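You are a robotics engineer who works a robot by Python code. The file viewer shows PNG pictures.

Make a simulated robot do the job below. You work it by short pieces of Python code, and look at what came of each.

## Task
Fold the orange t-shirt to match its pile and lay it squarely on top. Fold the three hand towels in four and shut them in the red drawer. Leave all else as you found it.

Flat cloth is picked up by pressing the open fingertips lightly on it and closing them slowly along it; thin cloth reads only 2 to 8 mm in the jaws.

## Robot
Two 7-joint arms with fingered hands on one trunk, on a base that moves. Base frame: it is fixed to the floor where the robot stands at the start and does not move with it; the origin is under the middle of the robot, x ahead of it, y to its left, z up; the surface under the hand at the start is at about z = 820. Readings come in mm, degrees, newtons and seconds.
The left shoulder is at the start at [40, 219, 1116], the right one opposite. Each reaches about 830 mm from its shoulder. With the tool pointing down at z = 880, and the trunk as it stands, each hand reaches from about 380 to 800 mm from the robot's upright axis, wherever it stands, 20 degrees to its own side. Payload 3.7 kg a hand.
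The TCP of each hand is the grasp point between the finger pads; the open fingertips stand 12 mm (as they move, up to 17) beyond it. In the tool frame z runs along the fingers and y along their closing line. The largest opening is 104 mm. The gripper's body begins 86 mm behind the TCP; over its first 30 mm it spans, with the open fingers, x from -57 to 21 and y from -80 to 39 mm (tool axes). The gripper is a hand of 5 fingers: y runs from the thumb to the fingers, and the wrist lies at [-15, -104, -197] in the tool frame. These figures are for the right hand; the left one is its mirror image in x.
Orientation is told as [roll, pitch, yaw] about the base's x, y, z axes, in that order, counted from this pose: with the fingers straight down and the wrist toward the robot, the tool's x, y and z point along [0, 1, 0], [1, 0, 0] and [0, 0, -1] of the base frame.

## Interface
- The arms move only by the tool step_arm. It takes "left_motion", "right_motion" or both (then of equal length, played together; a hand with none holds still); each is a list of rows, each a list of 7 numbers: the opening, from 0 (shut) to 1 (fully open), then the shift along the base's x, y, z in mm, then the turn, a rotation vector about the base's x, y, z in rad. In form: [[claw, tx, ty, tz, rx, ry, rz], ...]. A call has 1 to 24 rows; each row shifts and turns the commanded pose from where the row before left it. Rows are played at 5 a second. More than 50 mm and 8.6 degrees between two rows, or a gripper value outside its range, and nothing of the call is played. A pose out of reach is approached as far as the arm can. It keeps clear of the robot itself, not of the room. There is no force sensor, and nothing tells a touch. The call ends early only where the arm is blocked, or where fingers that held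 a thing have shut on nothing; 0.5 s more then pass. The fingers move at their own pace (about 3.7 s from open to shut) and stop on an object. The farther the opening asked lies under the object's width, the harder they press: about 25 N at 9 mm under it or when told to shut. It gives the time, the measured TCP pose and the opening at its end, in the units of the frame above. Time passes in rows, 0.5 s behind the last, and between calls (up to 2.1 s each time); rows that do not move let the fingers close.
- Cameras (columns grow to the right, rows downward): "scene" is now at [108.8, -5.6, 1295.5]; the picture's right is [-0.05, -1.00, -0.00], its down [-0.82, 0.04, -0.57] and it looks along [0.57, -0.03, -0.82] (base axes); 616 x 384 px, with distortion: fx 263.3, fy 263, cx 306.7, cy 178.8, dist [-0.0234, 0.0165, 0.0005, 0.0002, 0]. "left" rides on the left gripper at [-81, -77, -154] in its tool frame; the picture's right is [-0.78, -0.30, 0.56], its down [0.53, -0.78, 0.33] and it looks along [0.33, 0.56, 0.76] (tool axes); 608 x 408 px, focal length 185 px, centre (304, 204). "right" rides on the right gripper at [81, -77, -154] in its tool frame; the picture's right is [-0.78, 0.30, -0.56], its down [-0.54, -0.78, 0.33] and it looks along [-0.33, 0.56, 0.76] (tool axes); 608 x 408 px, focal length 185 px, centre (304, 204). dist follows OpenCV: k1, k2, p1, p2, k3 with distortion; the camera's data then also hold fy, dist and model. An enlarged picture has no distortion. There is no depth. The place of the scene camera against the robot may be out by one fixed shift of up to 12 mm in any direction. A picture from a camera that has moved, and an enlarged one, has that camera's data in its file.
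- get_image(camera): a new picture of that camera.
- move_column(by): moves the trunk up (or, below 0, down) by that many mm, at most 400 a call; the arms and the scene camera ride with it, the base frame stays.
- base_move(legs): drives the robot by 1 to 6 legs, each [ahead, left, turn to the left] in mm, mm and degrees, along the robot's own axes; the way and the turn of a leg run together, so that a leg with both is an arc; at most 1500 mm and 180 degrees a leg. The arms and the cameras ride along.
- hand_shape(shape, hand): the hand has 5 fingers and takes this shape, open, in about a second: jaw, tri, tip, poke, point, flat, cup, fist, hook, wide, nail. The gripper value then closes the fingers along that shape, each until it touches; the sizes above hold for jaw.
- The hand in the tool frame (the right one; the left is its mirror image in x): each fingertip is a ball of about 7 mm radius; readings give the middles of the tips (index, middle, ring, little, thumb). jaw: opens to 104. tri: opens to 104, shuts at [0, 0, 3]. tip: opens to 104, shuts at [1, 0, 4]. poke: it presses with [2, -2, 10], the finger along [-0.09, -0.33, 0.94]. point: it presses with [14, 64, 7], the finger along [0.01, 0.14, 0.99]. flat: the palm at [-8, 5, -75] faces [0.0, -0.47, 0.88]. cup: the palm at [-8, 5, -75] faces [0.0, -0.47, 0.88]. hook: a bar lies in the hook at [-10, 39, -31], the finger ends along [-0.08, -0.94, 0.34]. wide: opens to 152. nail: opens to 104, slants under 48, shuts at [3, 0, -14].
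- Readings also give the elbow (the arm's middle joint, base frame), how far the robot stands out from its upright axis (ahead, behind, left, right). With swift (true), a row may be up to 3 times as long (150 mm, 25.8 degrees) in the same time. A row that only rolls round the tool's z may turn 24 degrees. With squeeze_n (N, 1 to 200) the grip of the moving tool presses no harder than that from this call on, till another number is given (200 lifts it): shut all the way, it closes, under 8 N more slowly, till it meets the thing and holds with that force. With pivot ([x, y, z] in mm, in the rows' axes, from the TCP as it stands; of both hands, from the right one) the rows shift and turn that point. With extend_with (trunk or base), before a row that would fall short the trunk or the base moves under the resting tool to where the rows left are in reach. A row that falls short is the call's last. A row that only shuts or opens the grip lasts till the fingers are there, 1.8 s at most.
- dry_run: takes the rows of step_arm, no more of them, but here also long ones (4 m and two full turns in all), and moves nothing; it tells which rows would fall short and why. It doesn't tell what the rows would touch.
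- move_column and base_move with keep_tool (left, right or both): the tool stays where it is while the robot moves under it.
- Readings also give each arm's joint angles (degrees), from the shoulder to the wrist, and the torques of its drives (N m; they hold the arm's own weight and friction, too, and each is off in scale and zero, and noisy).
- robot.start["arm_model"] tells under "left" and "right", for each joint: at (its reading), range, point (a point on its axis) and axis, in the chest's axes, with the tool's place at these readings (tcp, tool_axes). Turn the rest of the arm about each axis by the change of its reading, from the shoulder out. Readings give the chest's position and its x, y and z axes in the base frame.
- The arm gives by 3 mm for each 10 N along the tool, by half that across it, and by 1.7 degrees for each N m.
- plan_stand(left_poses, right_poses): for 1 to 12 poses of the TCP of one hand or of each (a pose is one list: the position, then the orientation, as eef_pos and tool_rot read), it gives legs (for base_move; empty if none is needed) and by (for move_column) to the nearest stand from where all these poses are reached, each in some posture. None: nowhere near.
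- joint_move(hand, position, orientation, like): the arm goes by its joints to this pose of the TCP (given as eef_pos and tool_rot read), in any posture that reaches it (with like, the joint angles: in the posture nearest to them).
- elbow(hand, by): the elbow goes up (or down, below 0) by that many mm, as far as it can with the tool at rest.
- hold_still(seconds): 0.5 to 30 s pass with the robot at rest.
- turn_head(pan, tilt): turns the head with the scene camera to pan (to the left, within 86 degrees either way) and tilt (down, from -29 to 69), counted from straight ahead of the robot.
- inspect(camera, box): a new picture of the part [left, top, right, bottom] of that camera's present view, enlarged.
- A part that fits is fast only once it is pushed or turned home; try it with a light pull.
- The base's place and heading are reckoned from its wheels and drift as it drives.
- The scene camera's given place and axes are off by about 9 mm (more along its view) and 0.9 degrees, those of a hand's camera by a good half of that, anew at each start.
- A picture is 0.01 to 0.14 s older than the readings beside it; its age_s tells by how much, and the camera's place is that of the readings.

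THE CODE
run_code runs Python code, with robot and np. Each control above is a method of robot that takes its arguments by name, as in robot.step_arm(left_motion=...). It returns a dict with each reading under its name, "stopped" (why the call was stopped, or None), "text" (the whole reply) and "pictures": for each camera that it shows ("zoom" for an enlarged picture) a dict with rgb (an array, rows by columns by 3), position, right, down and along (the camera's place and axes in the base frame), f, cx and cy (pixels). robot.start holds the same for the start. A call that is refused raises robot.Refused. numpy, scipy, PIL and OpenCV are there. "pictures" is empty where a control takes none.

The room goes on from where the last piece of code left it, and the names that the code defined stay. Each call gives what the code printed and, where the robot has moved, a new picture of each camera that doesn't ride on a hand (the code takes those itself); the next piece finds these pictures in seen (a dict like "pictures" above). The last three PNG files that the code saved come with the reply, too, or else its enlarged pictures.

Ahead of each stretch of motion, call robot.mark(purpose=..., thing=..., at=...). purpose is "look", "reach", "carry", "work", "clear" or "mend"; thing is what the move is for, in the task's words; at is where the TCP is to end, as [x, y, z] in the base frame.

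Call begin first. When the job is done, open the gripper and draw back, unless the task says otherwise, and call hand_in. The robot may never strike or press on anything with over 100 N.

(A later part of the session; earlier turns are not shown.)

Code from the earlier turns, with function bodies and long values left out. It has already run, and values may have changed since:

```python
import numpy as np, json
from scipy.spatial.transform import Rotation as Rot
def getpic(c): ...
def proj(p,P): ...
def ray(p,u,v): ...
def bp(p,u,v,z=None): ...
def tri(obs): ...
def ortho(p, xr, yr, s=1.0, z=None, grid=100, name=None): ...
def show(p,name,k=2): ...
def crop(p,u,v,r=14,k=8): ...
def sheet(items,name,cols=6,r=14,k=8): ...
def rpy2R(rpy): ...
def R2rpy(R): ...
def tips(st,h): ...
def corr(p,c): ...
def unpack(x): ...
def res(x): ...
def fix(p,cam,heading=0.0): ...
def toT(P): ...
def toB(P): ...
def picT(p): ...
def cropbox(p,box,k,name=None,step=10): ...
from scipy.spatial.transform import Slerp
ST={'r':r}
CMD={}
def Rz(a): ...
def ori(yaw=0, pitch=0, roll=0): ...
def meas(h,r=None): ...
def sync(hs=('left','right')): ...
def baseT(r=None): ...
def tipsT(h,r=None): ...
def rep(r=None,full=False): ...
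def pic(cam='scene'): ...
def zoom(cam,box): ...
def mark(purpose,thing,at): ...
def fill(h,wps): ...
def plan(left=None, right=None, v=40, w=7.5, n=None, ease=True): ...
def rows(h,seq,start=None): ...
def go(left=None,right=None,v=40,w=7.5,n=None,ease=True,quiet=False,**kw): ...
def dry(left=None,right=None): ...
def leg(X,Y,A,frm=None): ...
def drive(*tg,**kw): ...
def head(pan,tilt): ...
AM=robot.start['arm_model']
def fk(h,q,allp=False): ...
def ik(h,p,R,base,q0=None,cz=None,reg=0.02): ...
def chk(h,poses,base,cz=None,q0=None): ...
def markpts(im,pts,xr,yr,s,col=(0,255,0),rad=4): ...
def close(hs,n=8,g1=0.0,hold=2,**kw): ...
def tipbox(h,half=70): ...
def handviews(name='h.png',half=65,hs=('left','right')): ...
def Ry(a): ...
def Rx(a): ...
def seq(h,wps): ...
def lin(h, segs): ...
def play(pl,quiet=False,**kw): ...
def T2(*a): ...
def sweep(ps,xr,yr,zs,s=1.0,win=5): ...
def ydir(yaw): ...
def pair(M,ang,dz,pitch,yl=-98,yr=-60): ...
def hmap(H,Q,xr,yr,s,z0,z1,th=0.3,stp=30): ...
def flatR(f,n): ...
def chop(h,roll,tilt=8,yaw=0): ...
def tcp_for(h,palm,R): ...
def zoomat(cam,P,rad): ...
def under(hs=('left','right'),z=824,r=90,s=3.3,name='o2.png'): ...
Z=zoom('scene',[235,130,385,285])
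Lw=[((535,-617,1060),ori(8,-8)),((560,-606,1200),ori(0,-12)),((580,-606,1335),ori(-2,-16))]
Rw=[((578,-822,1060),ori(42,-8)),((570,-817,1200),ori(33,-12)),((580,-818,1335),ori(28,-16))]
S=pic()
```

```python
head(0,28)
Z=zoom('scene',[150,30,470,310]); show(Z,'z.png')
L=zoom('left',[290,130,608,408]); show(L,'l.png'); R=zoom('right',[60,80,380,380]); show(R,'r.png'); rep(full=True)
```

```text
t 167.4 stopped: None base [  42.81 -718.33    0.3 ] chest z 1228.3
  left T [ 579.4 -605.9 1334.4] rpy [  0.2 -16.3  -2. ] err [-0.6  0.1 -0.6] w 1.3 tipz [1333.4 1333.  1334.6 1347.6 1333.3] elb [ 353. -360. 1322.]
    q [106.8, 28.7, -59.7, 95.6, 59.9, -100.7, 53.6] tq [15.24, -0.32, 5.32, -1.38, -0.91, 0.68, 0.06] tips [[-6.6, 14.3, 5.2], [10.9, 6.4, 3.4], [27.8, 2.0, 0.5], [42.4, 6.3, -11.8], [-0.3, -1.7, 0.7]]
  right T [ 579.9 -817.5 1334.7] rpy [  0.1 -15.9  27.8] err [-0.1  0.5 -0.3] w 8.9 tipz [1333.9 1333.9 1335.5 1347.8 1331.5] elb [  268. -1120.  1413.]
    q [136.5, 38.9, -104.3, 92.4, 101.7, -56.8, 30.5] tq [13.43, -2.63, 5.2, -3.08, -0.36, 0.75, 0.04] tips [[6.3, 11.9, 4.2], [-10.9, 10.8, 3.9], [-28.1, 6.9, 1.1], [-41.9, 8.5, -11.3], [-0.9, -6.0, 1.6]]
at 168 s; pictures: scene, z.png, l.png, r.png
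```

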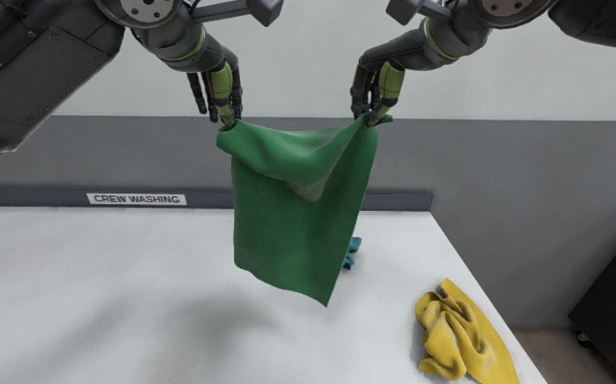

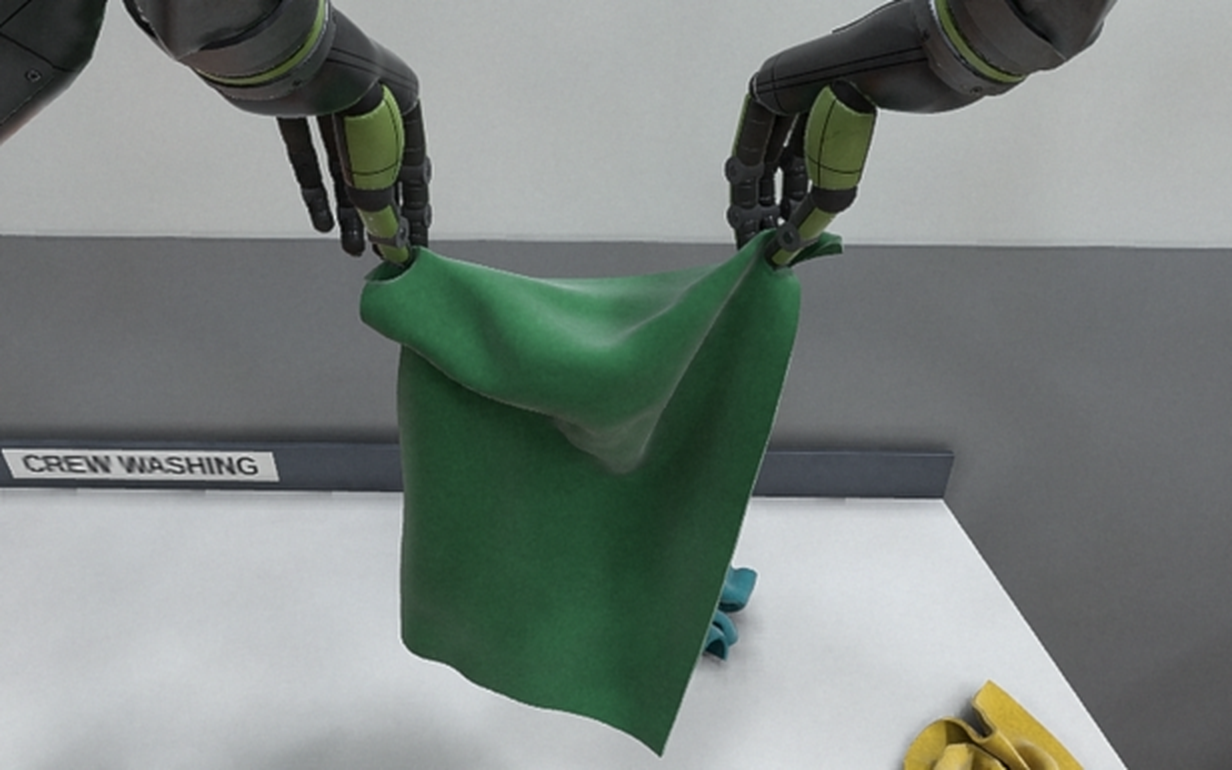

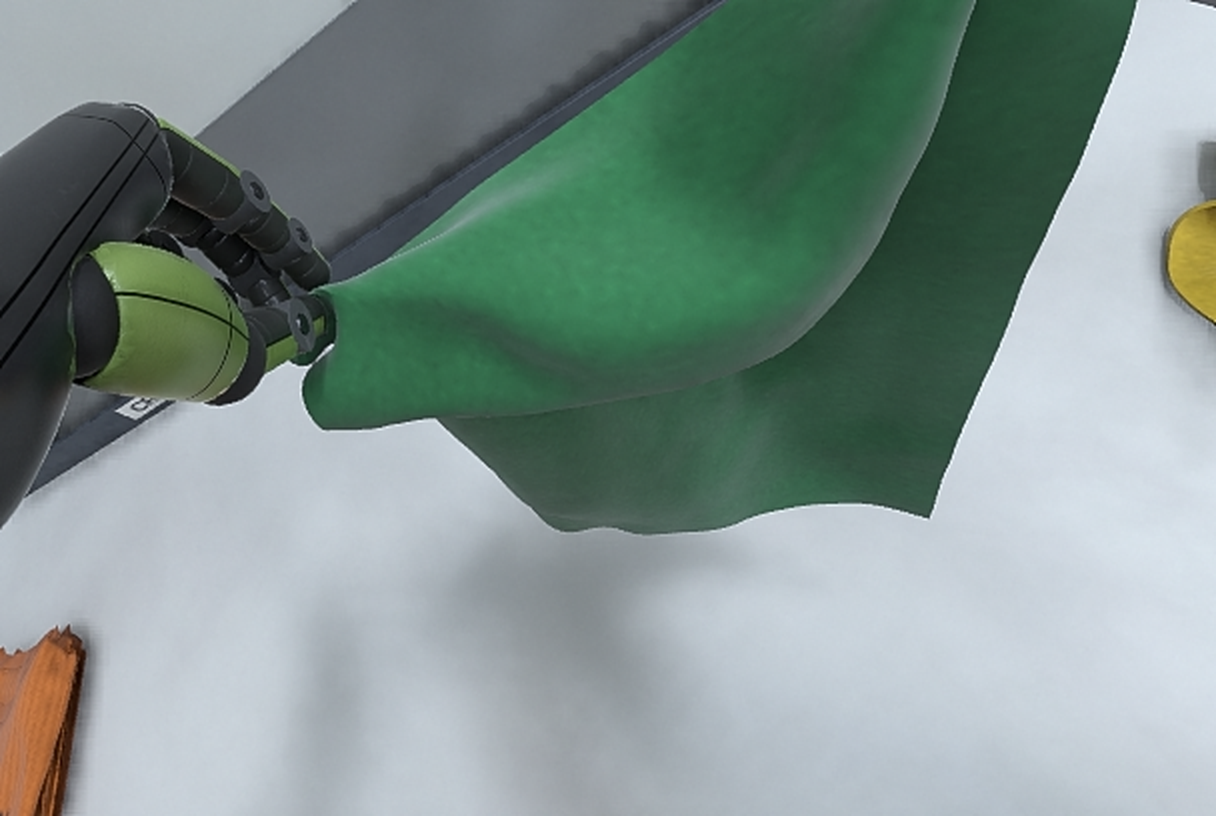

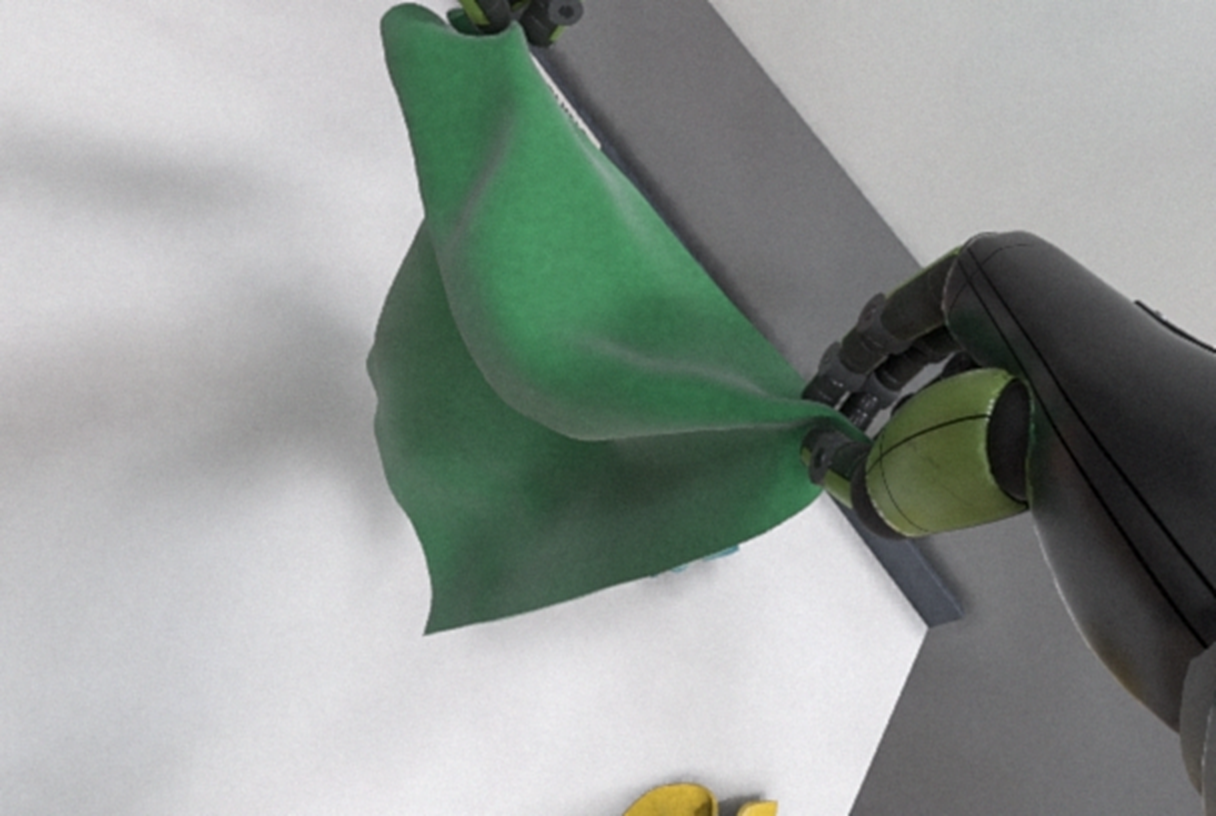

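```python
print('bottom R corner',T2((Z,661,756),(L,930,517),(R,426,634)))
mark('carry','green hand towel',(580,-450,1335))
drive((40,-350,0))
mark('mend','green hand towel: free the doubled corner',(560,-170,1230))
pL=CMD['left'][0].copy()
play({'left':lin('left',[(pL+[0,-25,-25],None,0.0,2),(pL+[0,-25,-28],None,0.3,4),(pL+[-5,30,-20],None,0.45,3),(pL+[-20,90,-60],Rx(-25)@ori(-2,-16),0.5,4)])})
ST['r']=robot.hold_still(seconds=0.8)
Z=zoom('scene',[170,70,480,370]); show(Z,'z.png')
L=pic('left'); show(L,'l.png'); R=pic('right'); show(R,'r.png')
```

```text
bottom R corner (array([ 531., -767.,  957.]), array([1.7, 1.6, 1.6]))
t 170.9 stopped: None base [  40.38 -348.55   -0.1 ] chest z 1228.2
  left T [ 577.5 -237.8 1334.8] rpy [ -0.  -16.2  -2.3] err [0. 0. 0.] w 1.3 tipz [1333.8 1333.3 1334.9 1347.9 1333.7] elb [ 352.    8. 1321.]
  right T [ 576.8 -449.  1335.3] rpy [  0.  -15.9  27.6] err [0. 0. 0.] w 8.9 tipz [1334.5 1334.5 1336.1 1348.5 1332.1] elb [ 263. -751. 1414.]
t 175.4 stopped: None base [  40.38 -348.55   -0.1 ] chest z 1228.8
  left T [ 557.8 -148.5 1274.5] rpy [-25.8 -15.3   5.3] err [ 0.3 -0.7 -0.3] w 51.5 tipz [1282.6 1275.4 1270.9 1276.  1263.4] elb [ 274.  124. 1227.]
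  right T [ 576.7 -448.9 1335. ] rpy [  0.  -15.9  27.5] err [-0.2  0.1 -0.3] w 8.8 tipz [1334.2 1334.2 1335.8 1348.2 1331.8] elb [ 263. -751. 1414.]
at 177 s; pictures: scene, z.png, l.png, r.png
```

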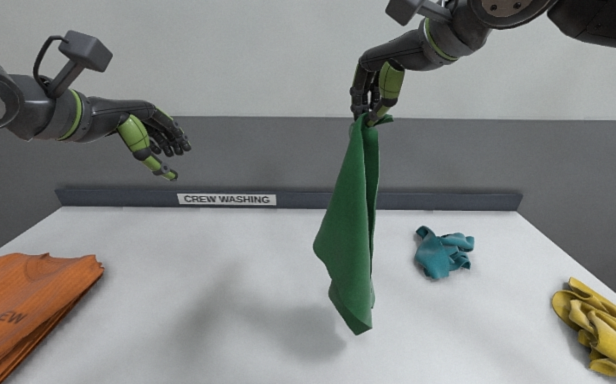

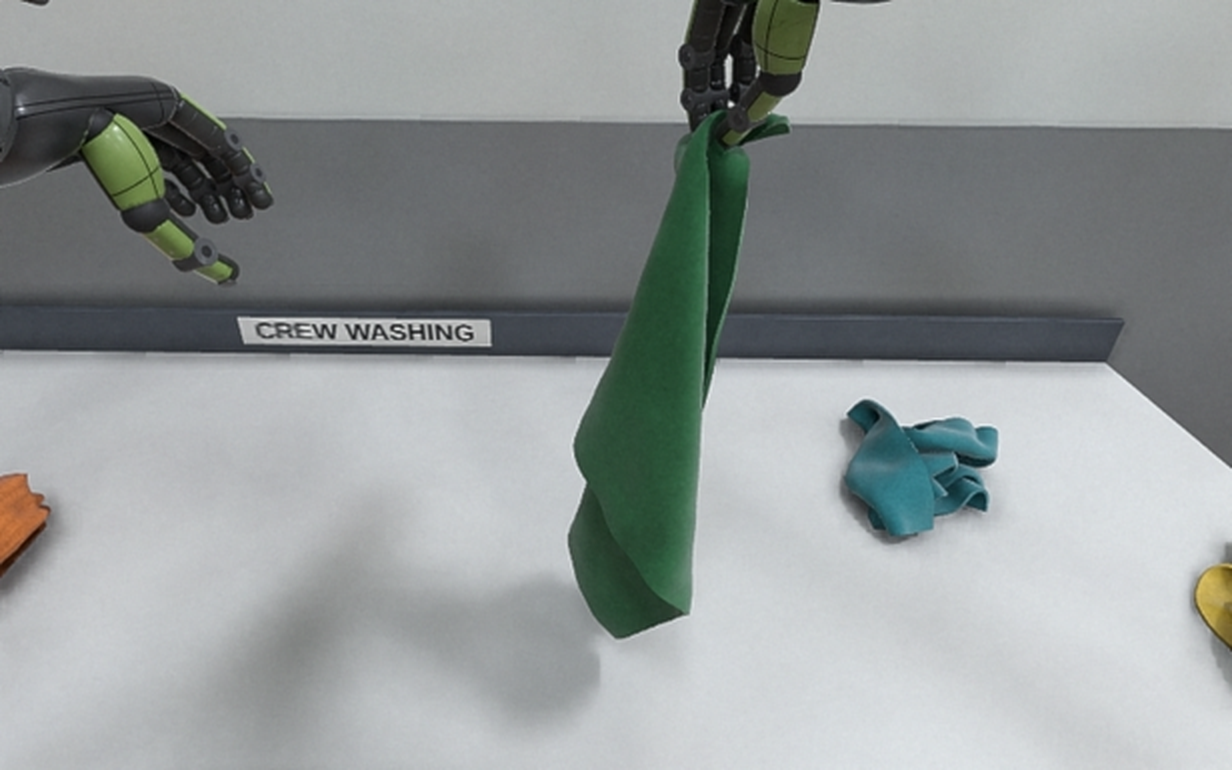

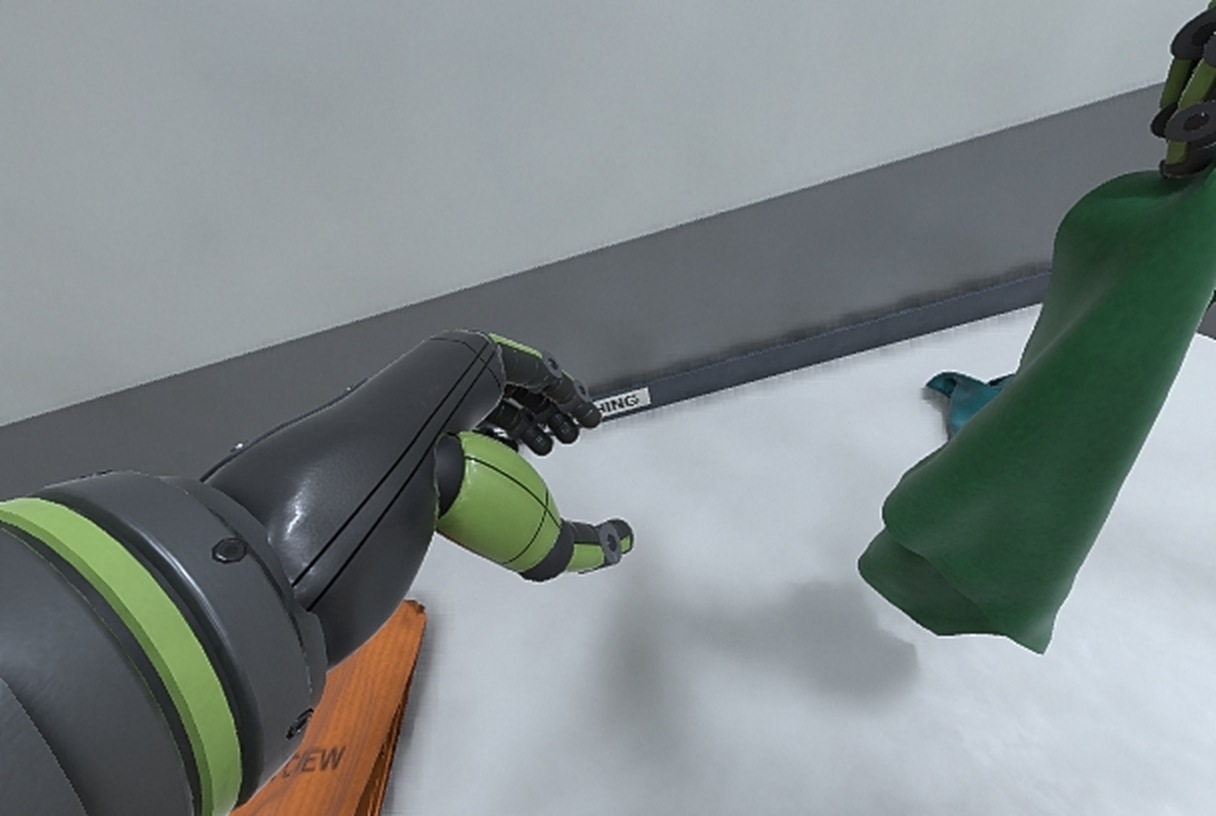

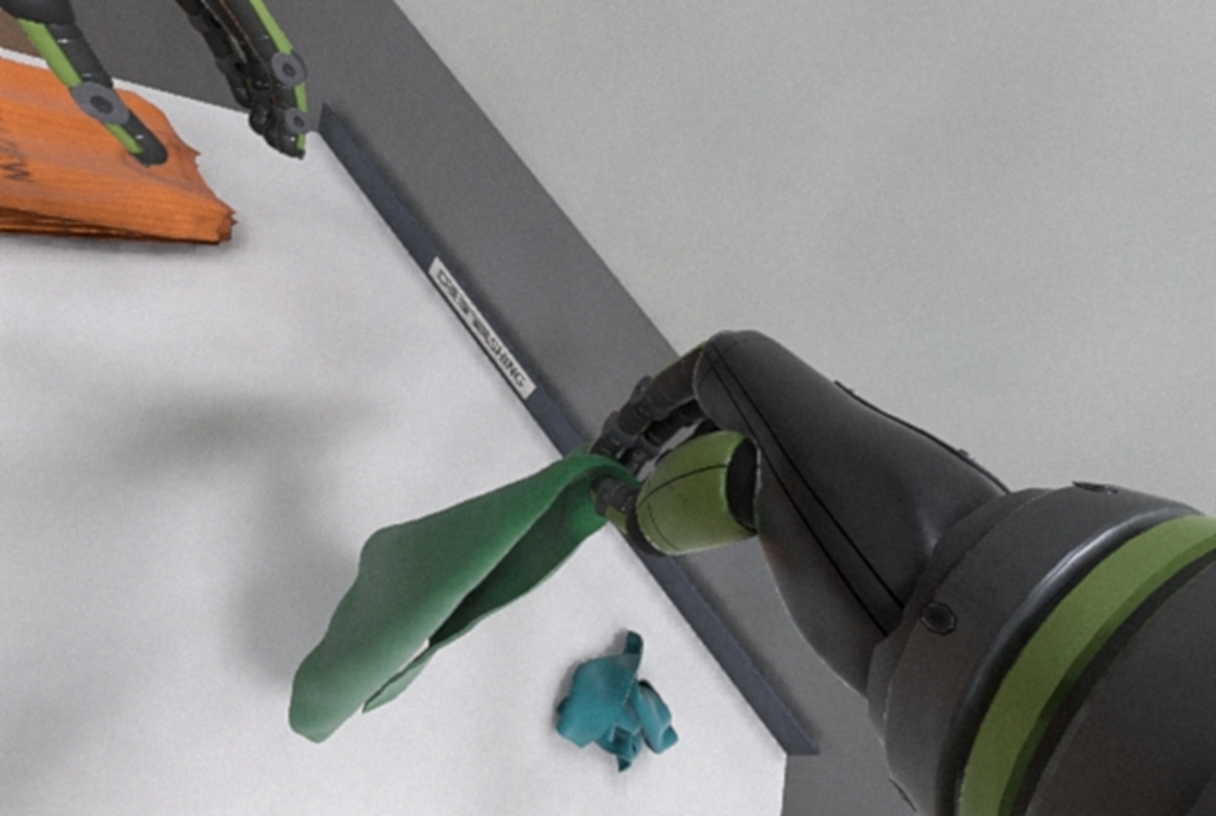

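```python
mark('mend','green hand towel: turn the free corner into view',(540,-440,1335))
Lw=[((540,-165,1130),Rx(-45)@ori(-2,-16),0.5)]; Rw=[((540,-440,1335),ori(105,-10))]
_=dry(left=Lw,right=Rw)
go(left=Lw,right=Rw,v=30,w=6)
ST['r']=robot.hold_still(seconds=0.8)
Z=zoom('scene',[170,70,480,370]); show(Z,'z.png')
L=pic('left'); show(L,'l.png'); R=pic('right'); show(R,'r.png')
```

```text
every row is in reach
left fingertips at the last pose, as now bent (base frame): [[597.0, 5.0, 1139.0], [594.0, 17.0, 1127.0], [589.0, 31.0, 1118.0], [583.0, 49.0, 1116.0], [537.0, -20.0, 1121.0]]
right fingertips at the last pose, as now bent (base frame): [[632.0, -259.0, 1333.0], [647.0, -251.0, 1333.0], [664.0, -246.0, 1335.0], [676.0, -239.0, 1348.0], [648.0, -271.0, 1333.0]]
t 180.8 stopped: None base [  40.38 -348.55   -0.1 ] chest z 1228.3
  left T [ 540.5 -166.2 1129.9] rpy [-46.4 -12.5  10.1] err [ 0.5 -1.2 -0.1] w 51.5 tipz [1138.9 1127.2 1116.8 1115.1 1120.9] elb [ 183.  164. 1162.]
  right T [ 539.6 -442.  1335. ] rpy [  0.2 -10.4 105. ] err [-0.4 -2.   0. ] w 8.8 tipz [1333.  1333.  1335.1 1347.5 1332.8] elb [ 352. -666. 1361.]
at 182 s; pictures: scene, z.png, l.png, r.png
```

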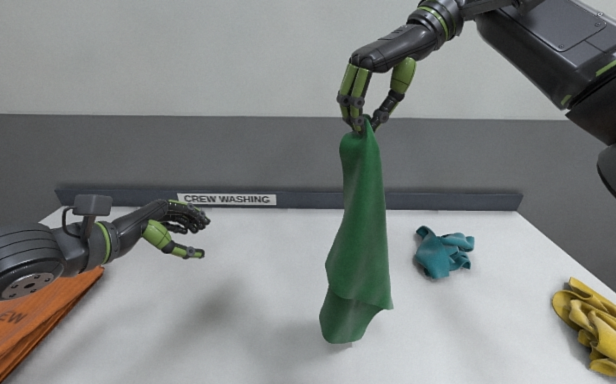

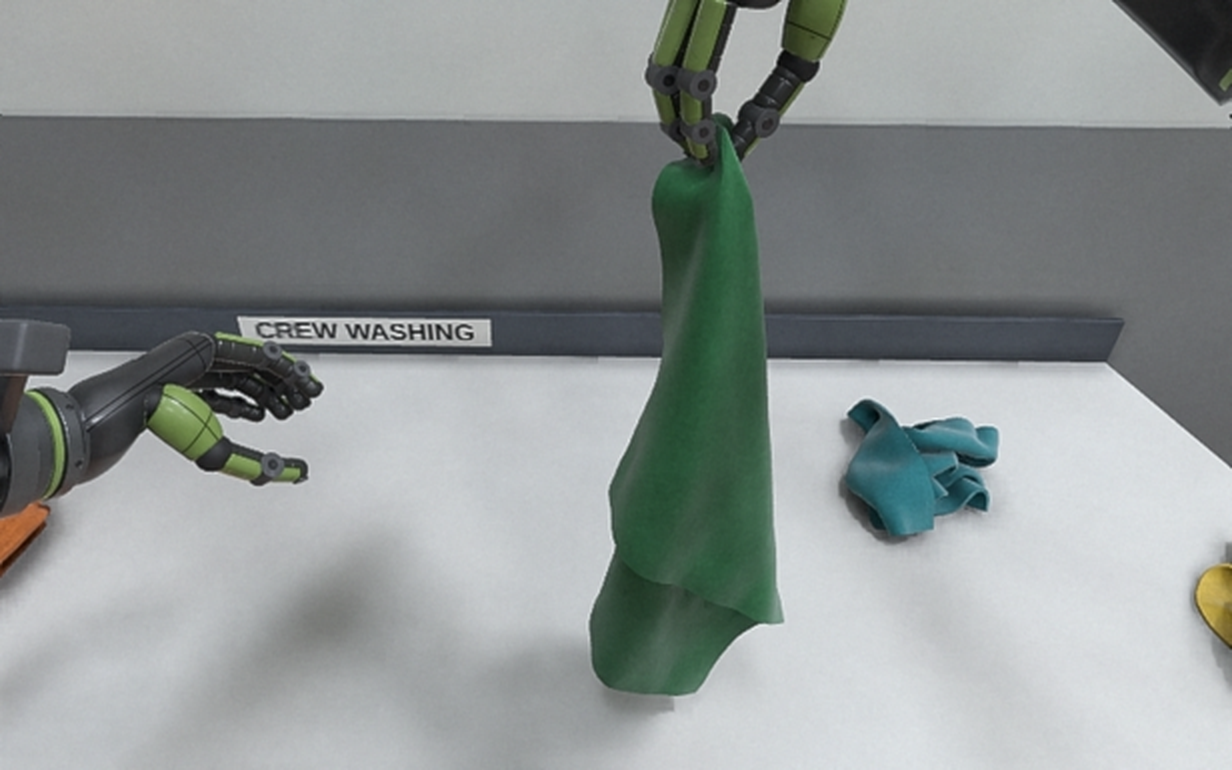

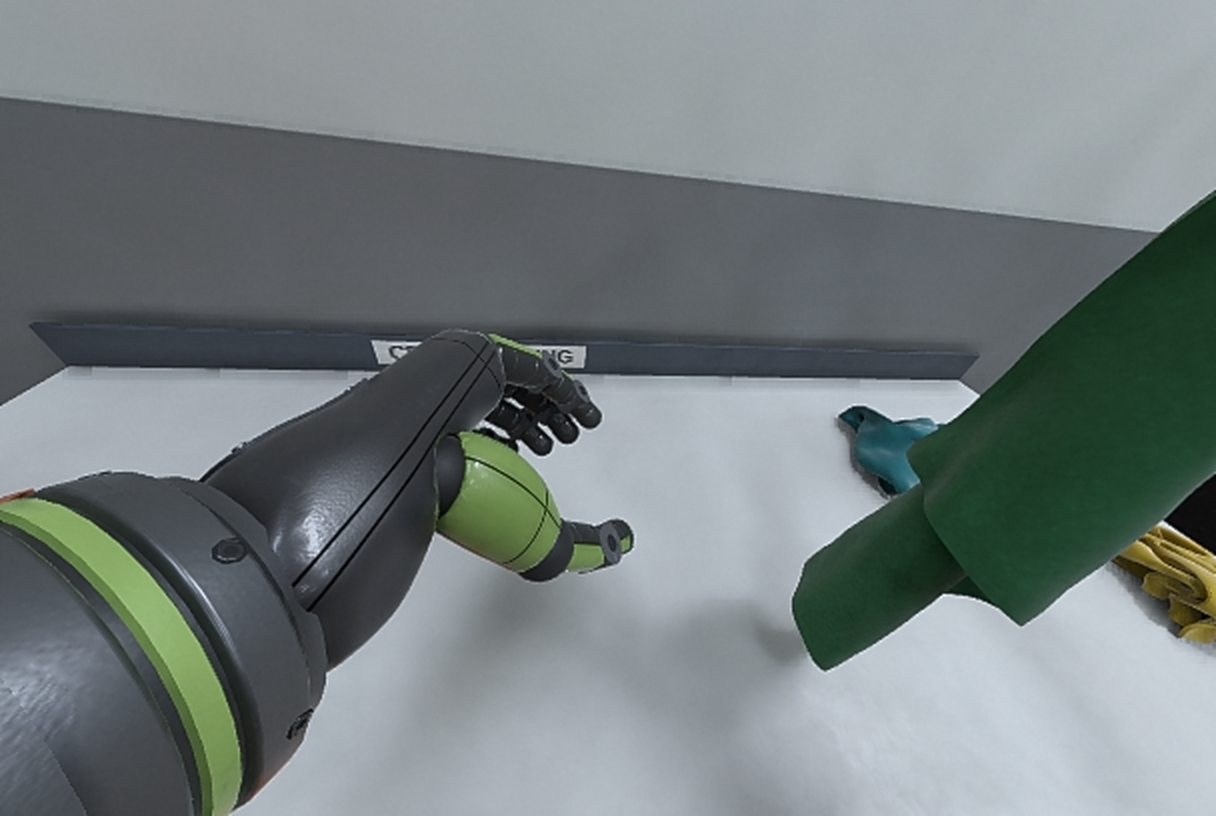

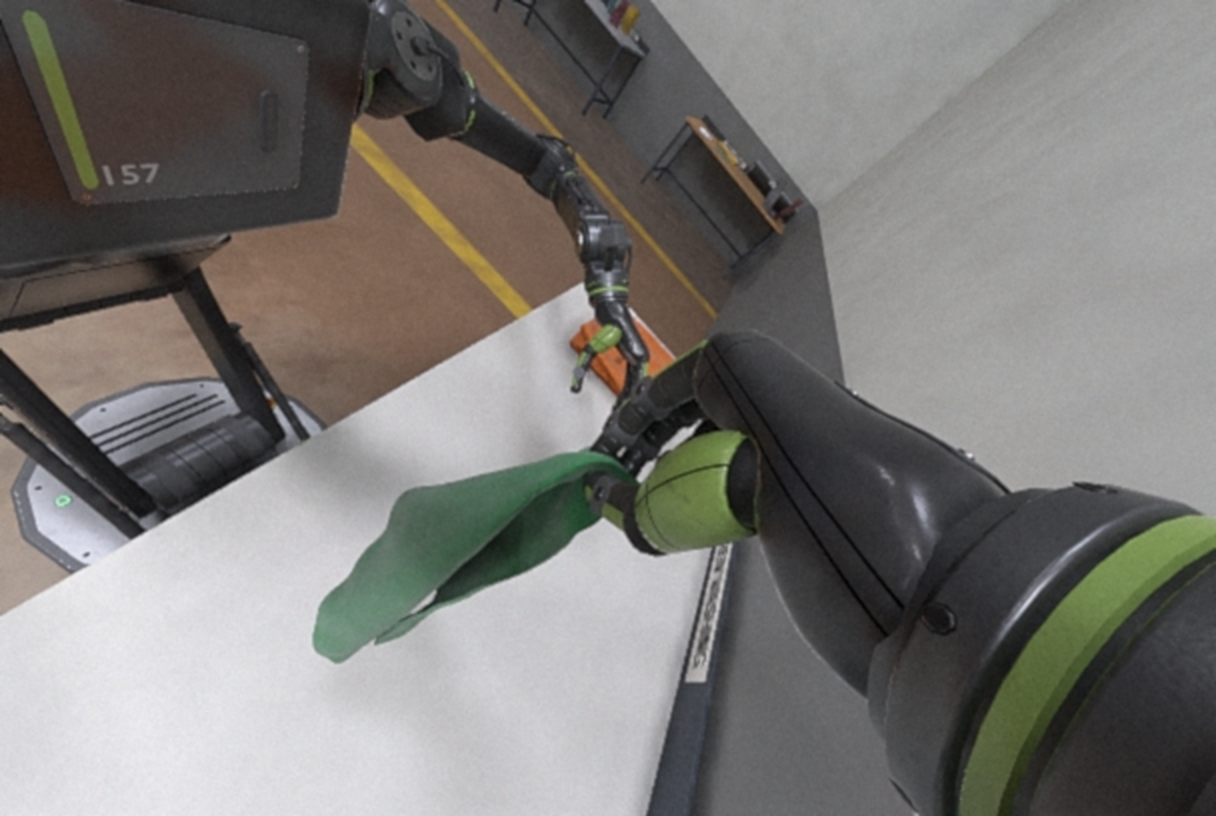

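```python
L=zoom('left',[390,150,608,340]); show(L,'l.png')
print(T2((Z,610,490),(L,0,0)) if False else '')
print(ST['r']['right_joint angles'],[ (k,v) for k,v in ST['r'].items() if 'allow' in k])
for P_,y in (((470,-400,1335),150),((470,-400,1335),170),((440,-380,1320),180)):
    r_=robot.dry_run(right_motion=rows('right',fill('right',[(P_,ori(y,-5))])[1:])); print(P_,y,r_['text'][:200]); chk('right',[(P_,ori(y,-5))],baseT())
```

```text
[115.3, 21.6, -79.1, 44.8, 141.0, -102.9, -59.8] []
(470, -400, 1335) 150 right hand would fall short: row 1 (row 1: joint 5, 6 at its end (1 is at the shoulder); short by 32.0 mm and 18.0 degrees; no clear posture reaches the last pose from here; it does with the base 100.
   right [ 470 -400 1335] err 20.8 [ 126.   13. -100.   51.  162. -113.  -92.] elb [ 334. -620. 1409.]
(470, -400, 1335) 170 right hand would fall short: row 1 (row 1: joint 5, 6 at its end (1 is at the shoulder); short by 53.0 mm and 44.0 degrees; no clear posture reaches the last pose from here; it does with the base 200.
   right [ 470 -400 1335] err 49.1 [ 130.   13. -107.   57.  162. -113. -111.] elb [ 321. -617. 1428.]
(440, -380, 1320) 180 right hand would fall short: row 1 (row 1: joint 5, 6 at its end (1 is at the shoulder); short by 77.0 mm and 50.0 degrees; no clear posture reaches the last pose from here; it does with the base 200.
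   right [ 440 -380 1320] err 45.4 [ 131.   11. -106.   63.  162. -113. -116.] elb [ 319. -606. 1432.]
at 185 s; pictures: scene, l.png
```

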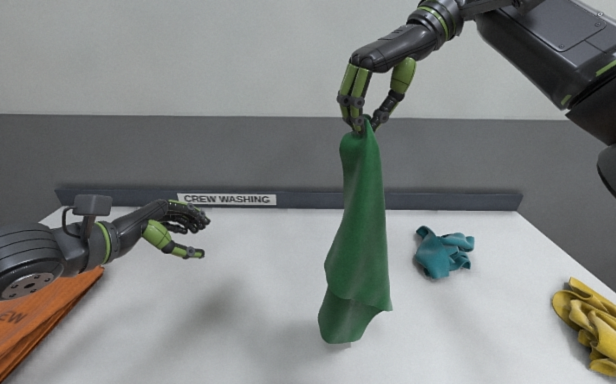

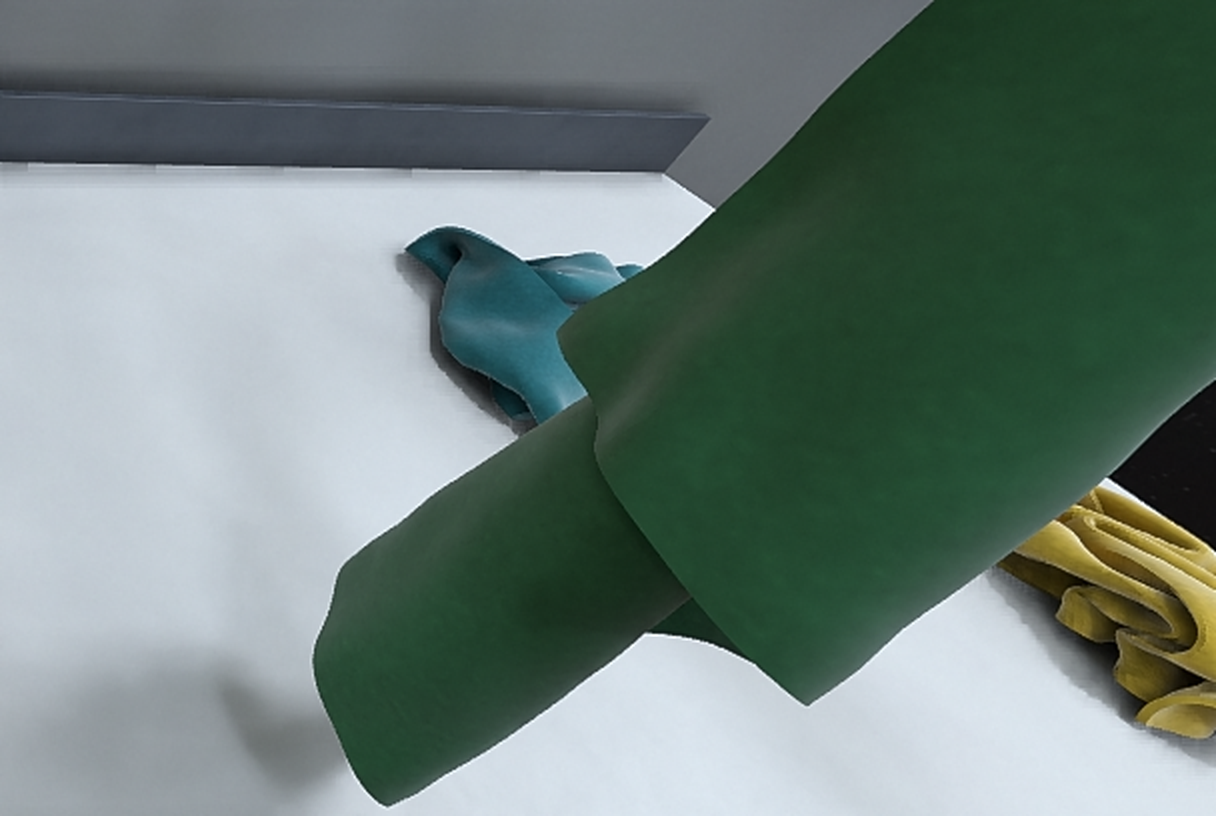

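```python
CAMT={'left':(np.array([-81,-77,-154.]),np.array([[-0.78,-0.30,0.56],[0.53,-0.78,0.33],[0.33,0.56,0.76]])),'right':(np.array([81,-77,-154.]),np.array([[-0.78,0.30,-0.56],[-0.54,-0.78,0.33],[-0.33,0.56,0.76]]))}
def camof(h,p,R):
    c,A=CAMT[h]; return dict(position=p+R@c,right=R@A[0],down=R@A[1],along=R@A[2],f=185.,cx=304.,cy=204.)
def zy(z,y):
    z=np.array(z,float);z/=np.linalg.norm(z);y=np.array(y,float);y-=z*(y@z);y/=np.linalg.norm(y);return np.stack([np.cross(y,z),y,z],1)
print(meas('left')[1].round(2))
tgt=np.array([450,-400,1080.])
rng=np.random.default_rng(0); out=[]
q0=ST['r']['left_joint angles']; Rn=meas('left')[1]
for i in range(2500):
    R_=Rot.from_rotvec(rng.normal(size=3)*0.75).as_matrix()@Rn; p=np.array([rng.uniform(480,680),rng.uniform(-400,-220),rng.uniform(1000,1150)])
    if np.linalg.norm((p-tgt)[:2])<125: continue
    c=camof('left',p,R_); d=c['position']-tgt; az=np.degrees(np.arctan2(d[1],d[0])); uv,z=proj(c,tgt)
    if z<80 or az>55 or not(345<uv[0]<540 and 50<uv[1]<370) or d[2]>170: continue
    q,e,_=ik('left',p,R_,baseT(),q0)
    if e<1: out.append((az,np.degrees(Rot.from_matrix(R_@Rn.T).magnitude()),p.round(0),R_[:,2].round(2),R_[:,1].round(2),q.round(0),uv.round(0)))
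for o in sorted(out,key=lambda o:o[0]+0.3*o[1])[:10]: print(o)
chk('right',[((430,-420,1335),ori(110,-10)),((430,-420,1335),ori(125,-10))],baseT())
```

```text
[[ 0.03  0.96  0.27]
 [ 0.71  0.17 -0.69]
 [-0.71  0.22 -0.67]]
(np.float64(-167.80287694330895), np.float64(113.71428191189767), array([ 493., -265., 1042.]), array([0.76, 0.25, 0.6 ]), array([-0.64,  0.46,  0.61]), array([  22.,   -1.,  -52.,   60., -130., -113.,  155.]), array([466., 121.]))
(np.float64(-13.300444911810224), np.float64(68.79865583980276), array([ 592., -331., 1087.]), array([-0.23,  0.24, -0.94]), array([ 0.9 , -0.31, -0.3 ]), array([ 88.,  10., -71.,  73.,  64., -96.,  35.]), array([535., 311.]))
(np.float64(13.892006499190815), np.float64(49.73867088169655), array([ 587., -359., 1053.]), array([-0.47, -0.32, -0.83]), array([ 0.88, -0.23, -0.41]), array([ 76.,  15., -60.,  70.,  76., -85.,  47.]), array([451., 357.]))
(np.float64(17.04390376501713), np.float64(62.612895781194666), array([ 581., -331., 1020.]), array([-0.62, -0.16, -0.77]), array([ 0.77, -0.35, -0.54]), array([ 75.,  11., -58.,  57.,  78., -93.,  30.]), array([515., 316.]))
(np.float64(21.900557973752473), np.float64(63.75169185954483), array([ 566., -315., 1034.]), array([-0.62, -0.14, -0.77]), array([ 0.76, -0.33, -0.56]), array([ 76.,  14., -59.,  63.,  80., -96.,  34.]), array([494., 280.]))
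(np.float64(25.82238034434581), np.float64(68.34002044025041), array([ 587., -270., 1053.]), array([-0.66, -0.39, -0.63]), array([ 0.64,  0.13, -0.76]), array([  79.,   14.,  -56.,   51.,   78., -106.,   56.]), array([464., 338.]))
(np.float64(30.977468087851648), np.float64(53.379464303173684), array([ 587., -363., 1079.]), array([-0.47, -0.76, -0.46]), array([ 0.78, -0.11, -0.62]), array([ 68.,  21., -51.,  73.,  87., -78.,  69.]), array([355., 348.]))
(np.float64(20.952353210798847), np.float64(100.135471891724), array([ 544., -261., 1039.]), array([-0.65,  0.47, -0.59]), array([ 0.38, -0.48, -0.79]), array([  86.,    3.,  -75.,   41.,   83., -113.,   -4.]), array([504.,  94.]))
(np.float64(35.86620884931787), np.float64(53.42321450265908), array([ 621., -358., 1016.]), array([-0.59, -0.69, -0.42]), array([ 0.81, -0.5 , -0.31]), array([ 63.,   9., -37.,  43.,  92., -79.,  15.]), array([483., 355.]))
(np.float64(36.690064416535094), np.float64(57.36814008475417), array([ 612., -357., 1064.]), array([-0.46, -0.85, -0.26]), array([ 0.78, -0.25, -0.58]), array([ 61.,  19., -43.,  64.,  93., -73.,  55.]), array([365., 368.]))
   right [ 430 -420 1335] err 0.0 [116.  34. -76.  78. 147. -91. -46.] elb [ 321. -728. 1355.]
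   right [ 430 -420 1335] err 0.0 [ 114.   27.  -74.   69.  150. -102.  -58.] elb [ 341. -696. 1353.]
at 185 s; pictures: none, as the robot has not moved
```

```python
mark('mend','green hand towel: reach the free corner',(590,-320,1065))
Rl=zy((-0.5,-0.35,-0.79),(0.85,-0.2,-0.45))
Lw=[((585,-225,1095),Slerp([0,1],Rot.from_matrix([CMD['left'][1],Rl]))(0.5).as_matrix(),0.45),((595,-315,1065),Rl,0.45)]; Rw=[((480,-432,1335),ori(114,-10)),((435,-425,1335),ori(122,-10))]
r_=dry(left=Lw,right=Rw)
if 'every row' in r_['text']:
    go(left=Lw,right=Rw,v=22,w=5)
    ST['r']=robot.hold_still(seconds=0.6)
    Z=zoom('scene',[170,70,480,384]); show(Z,'z.png')
    L=pic('left'); show(L,'l.png')
```

```text
every row is in reach
left fingertips at the last pose, as now bent (base frame): [[691.0, -136.0, 1049.0], [686.0, -121.0, 1042.0], [683.0, -105.0, 1039.0], [686.0, -86.0, 1041.0], [630.0, -134.0, 1078.0]]
right fingertips at the last pose, as now bent (base frame): [[526.0, -279.0, 1333.0], [539.0, -268.0, 1333.0], [552.0, -257.0, 1335.0], [562.0, -247.0, 1348.0], [542.0, -288.0, 1333.0]]
t 188.3 stopped: None base [  40.38 -348.55   -0.1 ] chest z 1228.0
  left T [ 595.2 -316.5 1064.9] rpy [-27.   27.3 -13. ] err [ 0.2 -1.5 -0.1] w 47.6 tipz [1050.5 1043.3 1039.5 1042.2 1078. ] elb [ 381.  -35. 1181.]
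  right T [ 434.7 -427.3 1335.7] rpy [  0.2 -10.3 121.8] err [-0.3 -2.3  0.7] w 8.8 tipz [1333.7 1333.6 1335.8 1348.2 1333.3] elb [ 337. -707. 1354.]
at 189 s; pictures: scene, z.png, l.png
```

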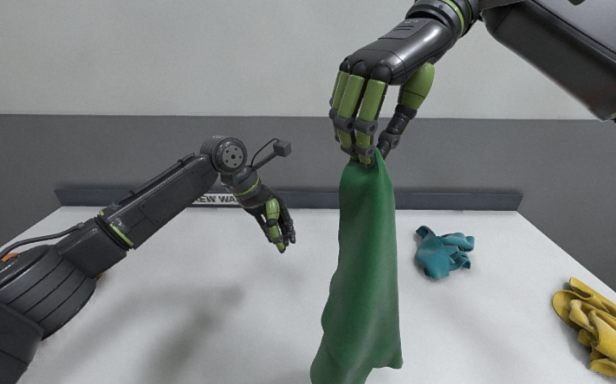

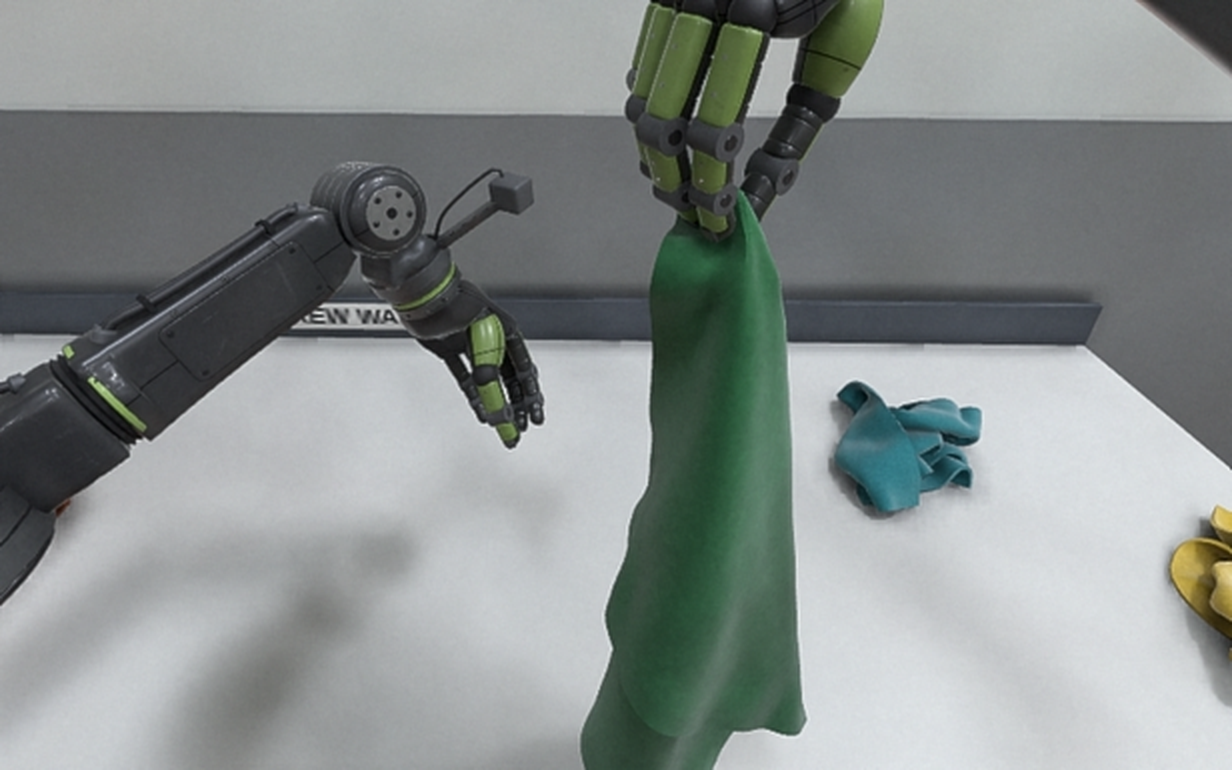

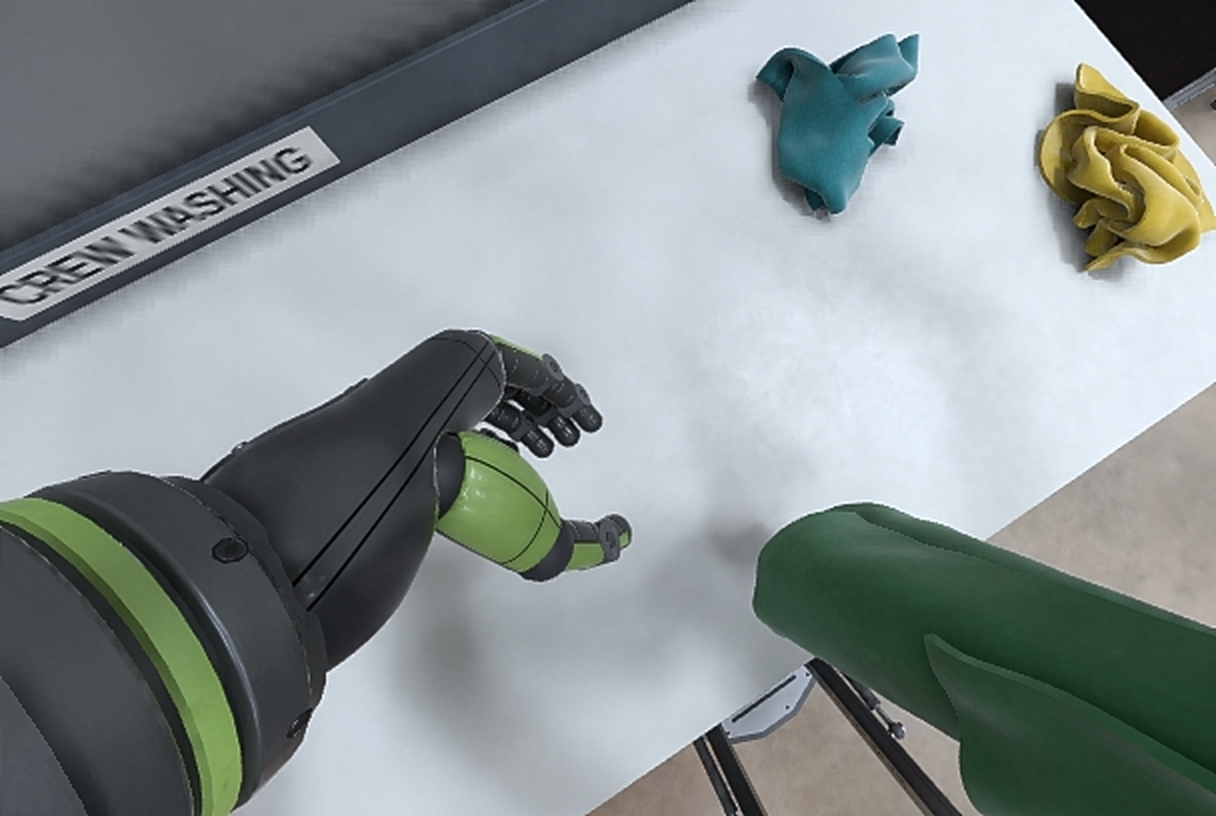

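```python
LA=zoom('left',[400,260,608,408]); show(LA,'l.png'); L1=L
pr=meas('right')[0]; d=ray(L,927/2,635/2); print(L['position'],d)
for t in range(150,330,20):
    X=L['position']+t*d; print(t,X.round(0),round(np.linalg.norm(X-pr)),(proj(Z,X)[0]*2).round(0))
```

```text
[ 604.3  -325.3  1255.21] [-0.61 -0.33 -0.72]
150 [ 513. -375. 1147.] 211 [594. 417.]
170 [ 501. -382. 1132.] 219 [604. 445.]
190 [ 489. -388. 1118.] 228 [614. 474.]
210 [ 477. -395. 1103.] 239 [624. 503.]
230 [ 465. -401. 1089.] 250 [634. 533.]
250 [ 453. -408. 1074.] 263 [645. 563.]
270 [ 441. -415. 1060.] 276 [655. 594.]
290 [ 429. -421. 1045.] 290 [666. 625.]
310 [ 416. -428. 1031.] 305 [677. 657.]
at 189 s; pictures: l.png
```

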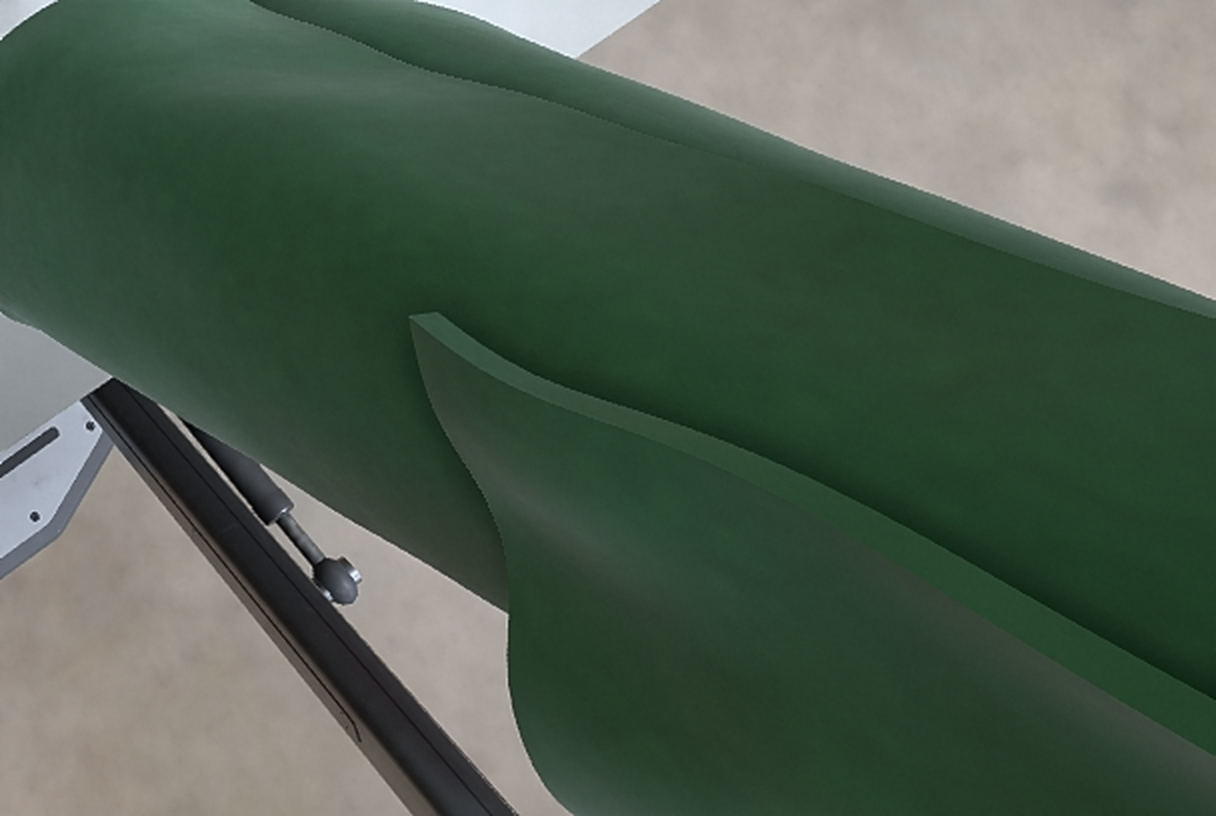

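```python
def bestik(h,p,R,base,n=12,cz=None):
    rng=np.random.default_rng(1); lo,hi=np.array(AM[h]['range']).T; best=None
    for i in range(n):
        q0=np.array(ST['r'][h+'_joint angles']) if i==0 else np.array([rng.uniform(40,140),rng.uniform(0,70),rng.uniform(-120,-20),90,rng.uniform(-60,100),-70,rng.uniform(-100,160)])
        q,e,pts=ik(h,p,R,base,q0,cz,reg=0.005); m=np.min(np.minimum(q-lo,hi-q))
        sc=e-0.1*min(m,15)
        if best is None or sc<best[0]: best=(sc,e,m,q,pts[3])
    return best
for P_ in ((560,-480,1335),(600,-560,1335)):
  for y in (-45,-70,-90):
    for pt,rl in ((-10,0),(-10,-20)):
        b_=bestik('right',P_,ori(y,pt,rl),baseT()); print(P_,y,pt,rl,'err %.1f margin %.0f'%b_[1:3],b_[3].round(0),b_[4].round(0))
```

```text
(560, -480, 1335) -45 -10 0 err 0.0 margin 9 [ 138.   16. -107.   79.   88. -106.   94.] [ 290. -634. 1456.]
(560, -480, 1335) -45 -10 -20 err 0.0 margin 4 [ 139.    0. -121.   60.   96. -111.   75.] [ 294. -552. 1462.]
(560, -480, 1335) -70 -10 0 err 0.0 margin 2 [ 140.    2. -122.   61.  101. -113.  105.] [ 289. -559. 1467.]
(560, -480, 1335) -70 -10 -20 err 18.7 margin 2 [ 140.  -11. -145.   45.  118. -113.   82.] [ 289. -493. 1455.]
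(560, -480, 1335) -90 -10 0 err 11.7 margin 2 [ 143.  -10. -145.   49.  122. -113.  110.] [ 279. -501. 1466.]
(560, -480, 1335) -90 -10 -20 err 57.4 margin 2 [ 142.   -8. -145.   50.  124. -113.  100.] [ 283. -511. 1465.]
(600, -560, 1335) -45 -10 0 err 0.0 margin 11 [ 133.   24. -104.   75.   78. -104.   83.] [ 299. -680. 1427.]
(600, -560, 1335) -45 -10 -20 err 0.0 margin 7 [ 134.    9. -120.   57.   86. -108.   67.] [ 310. -600. 1444.]
(600, -560, 1335) -70 -10 0 err 0.0 margin 2 [ 133.   11. -116.   58.   86. -113.   96.] [ 312. -611. 1440.]
(600, -560, 1335) -70 -10 -20 err 0.2 margin 2 [ 119.  -21.   99.   14. -151. -113.   48.] [ 345. -471. 1373.]
(600, -560, 1335) -90 -10 0 err 4.8 margin 2 [ 135.   -4. -145.   39.  111. -113.  100.] [ 313. -535. 1441.]
(600, -560, 1335) -90 -10 -20 err 36.2 margin 2 [ 121.  -21.  113.   20. -162. -113.   61.] [ 341. -470. 1379.]
at 189 s; pictures: none, as the robot has not moved
```

```python
LB=zoom('left',[350,225,480,345]); show(LB,'l.png')
RB=zoom('right',[110,200,350,380]); show(RB,'r.png')
```

```text
at 189 s; pictures: l.png, r.png
```

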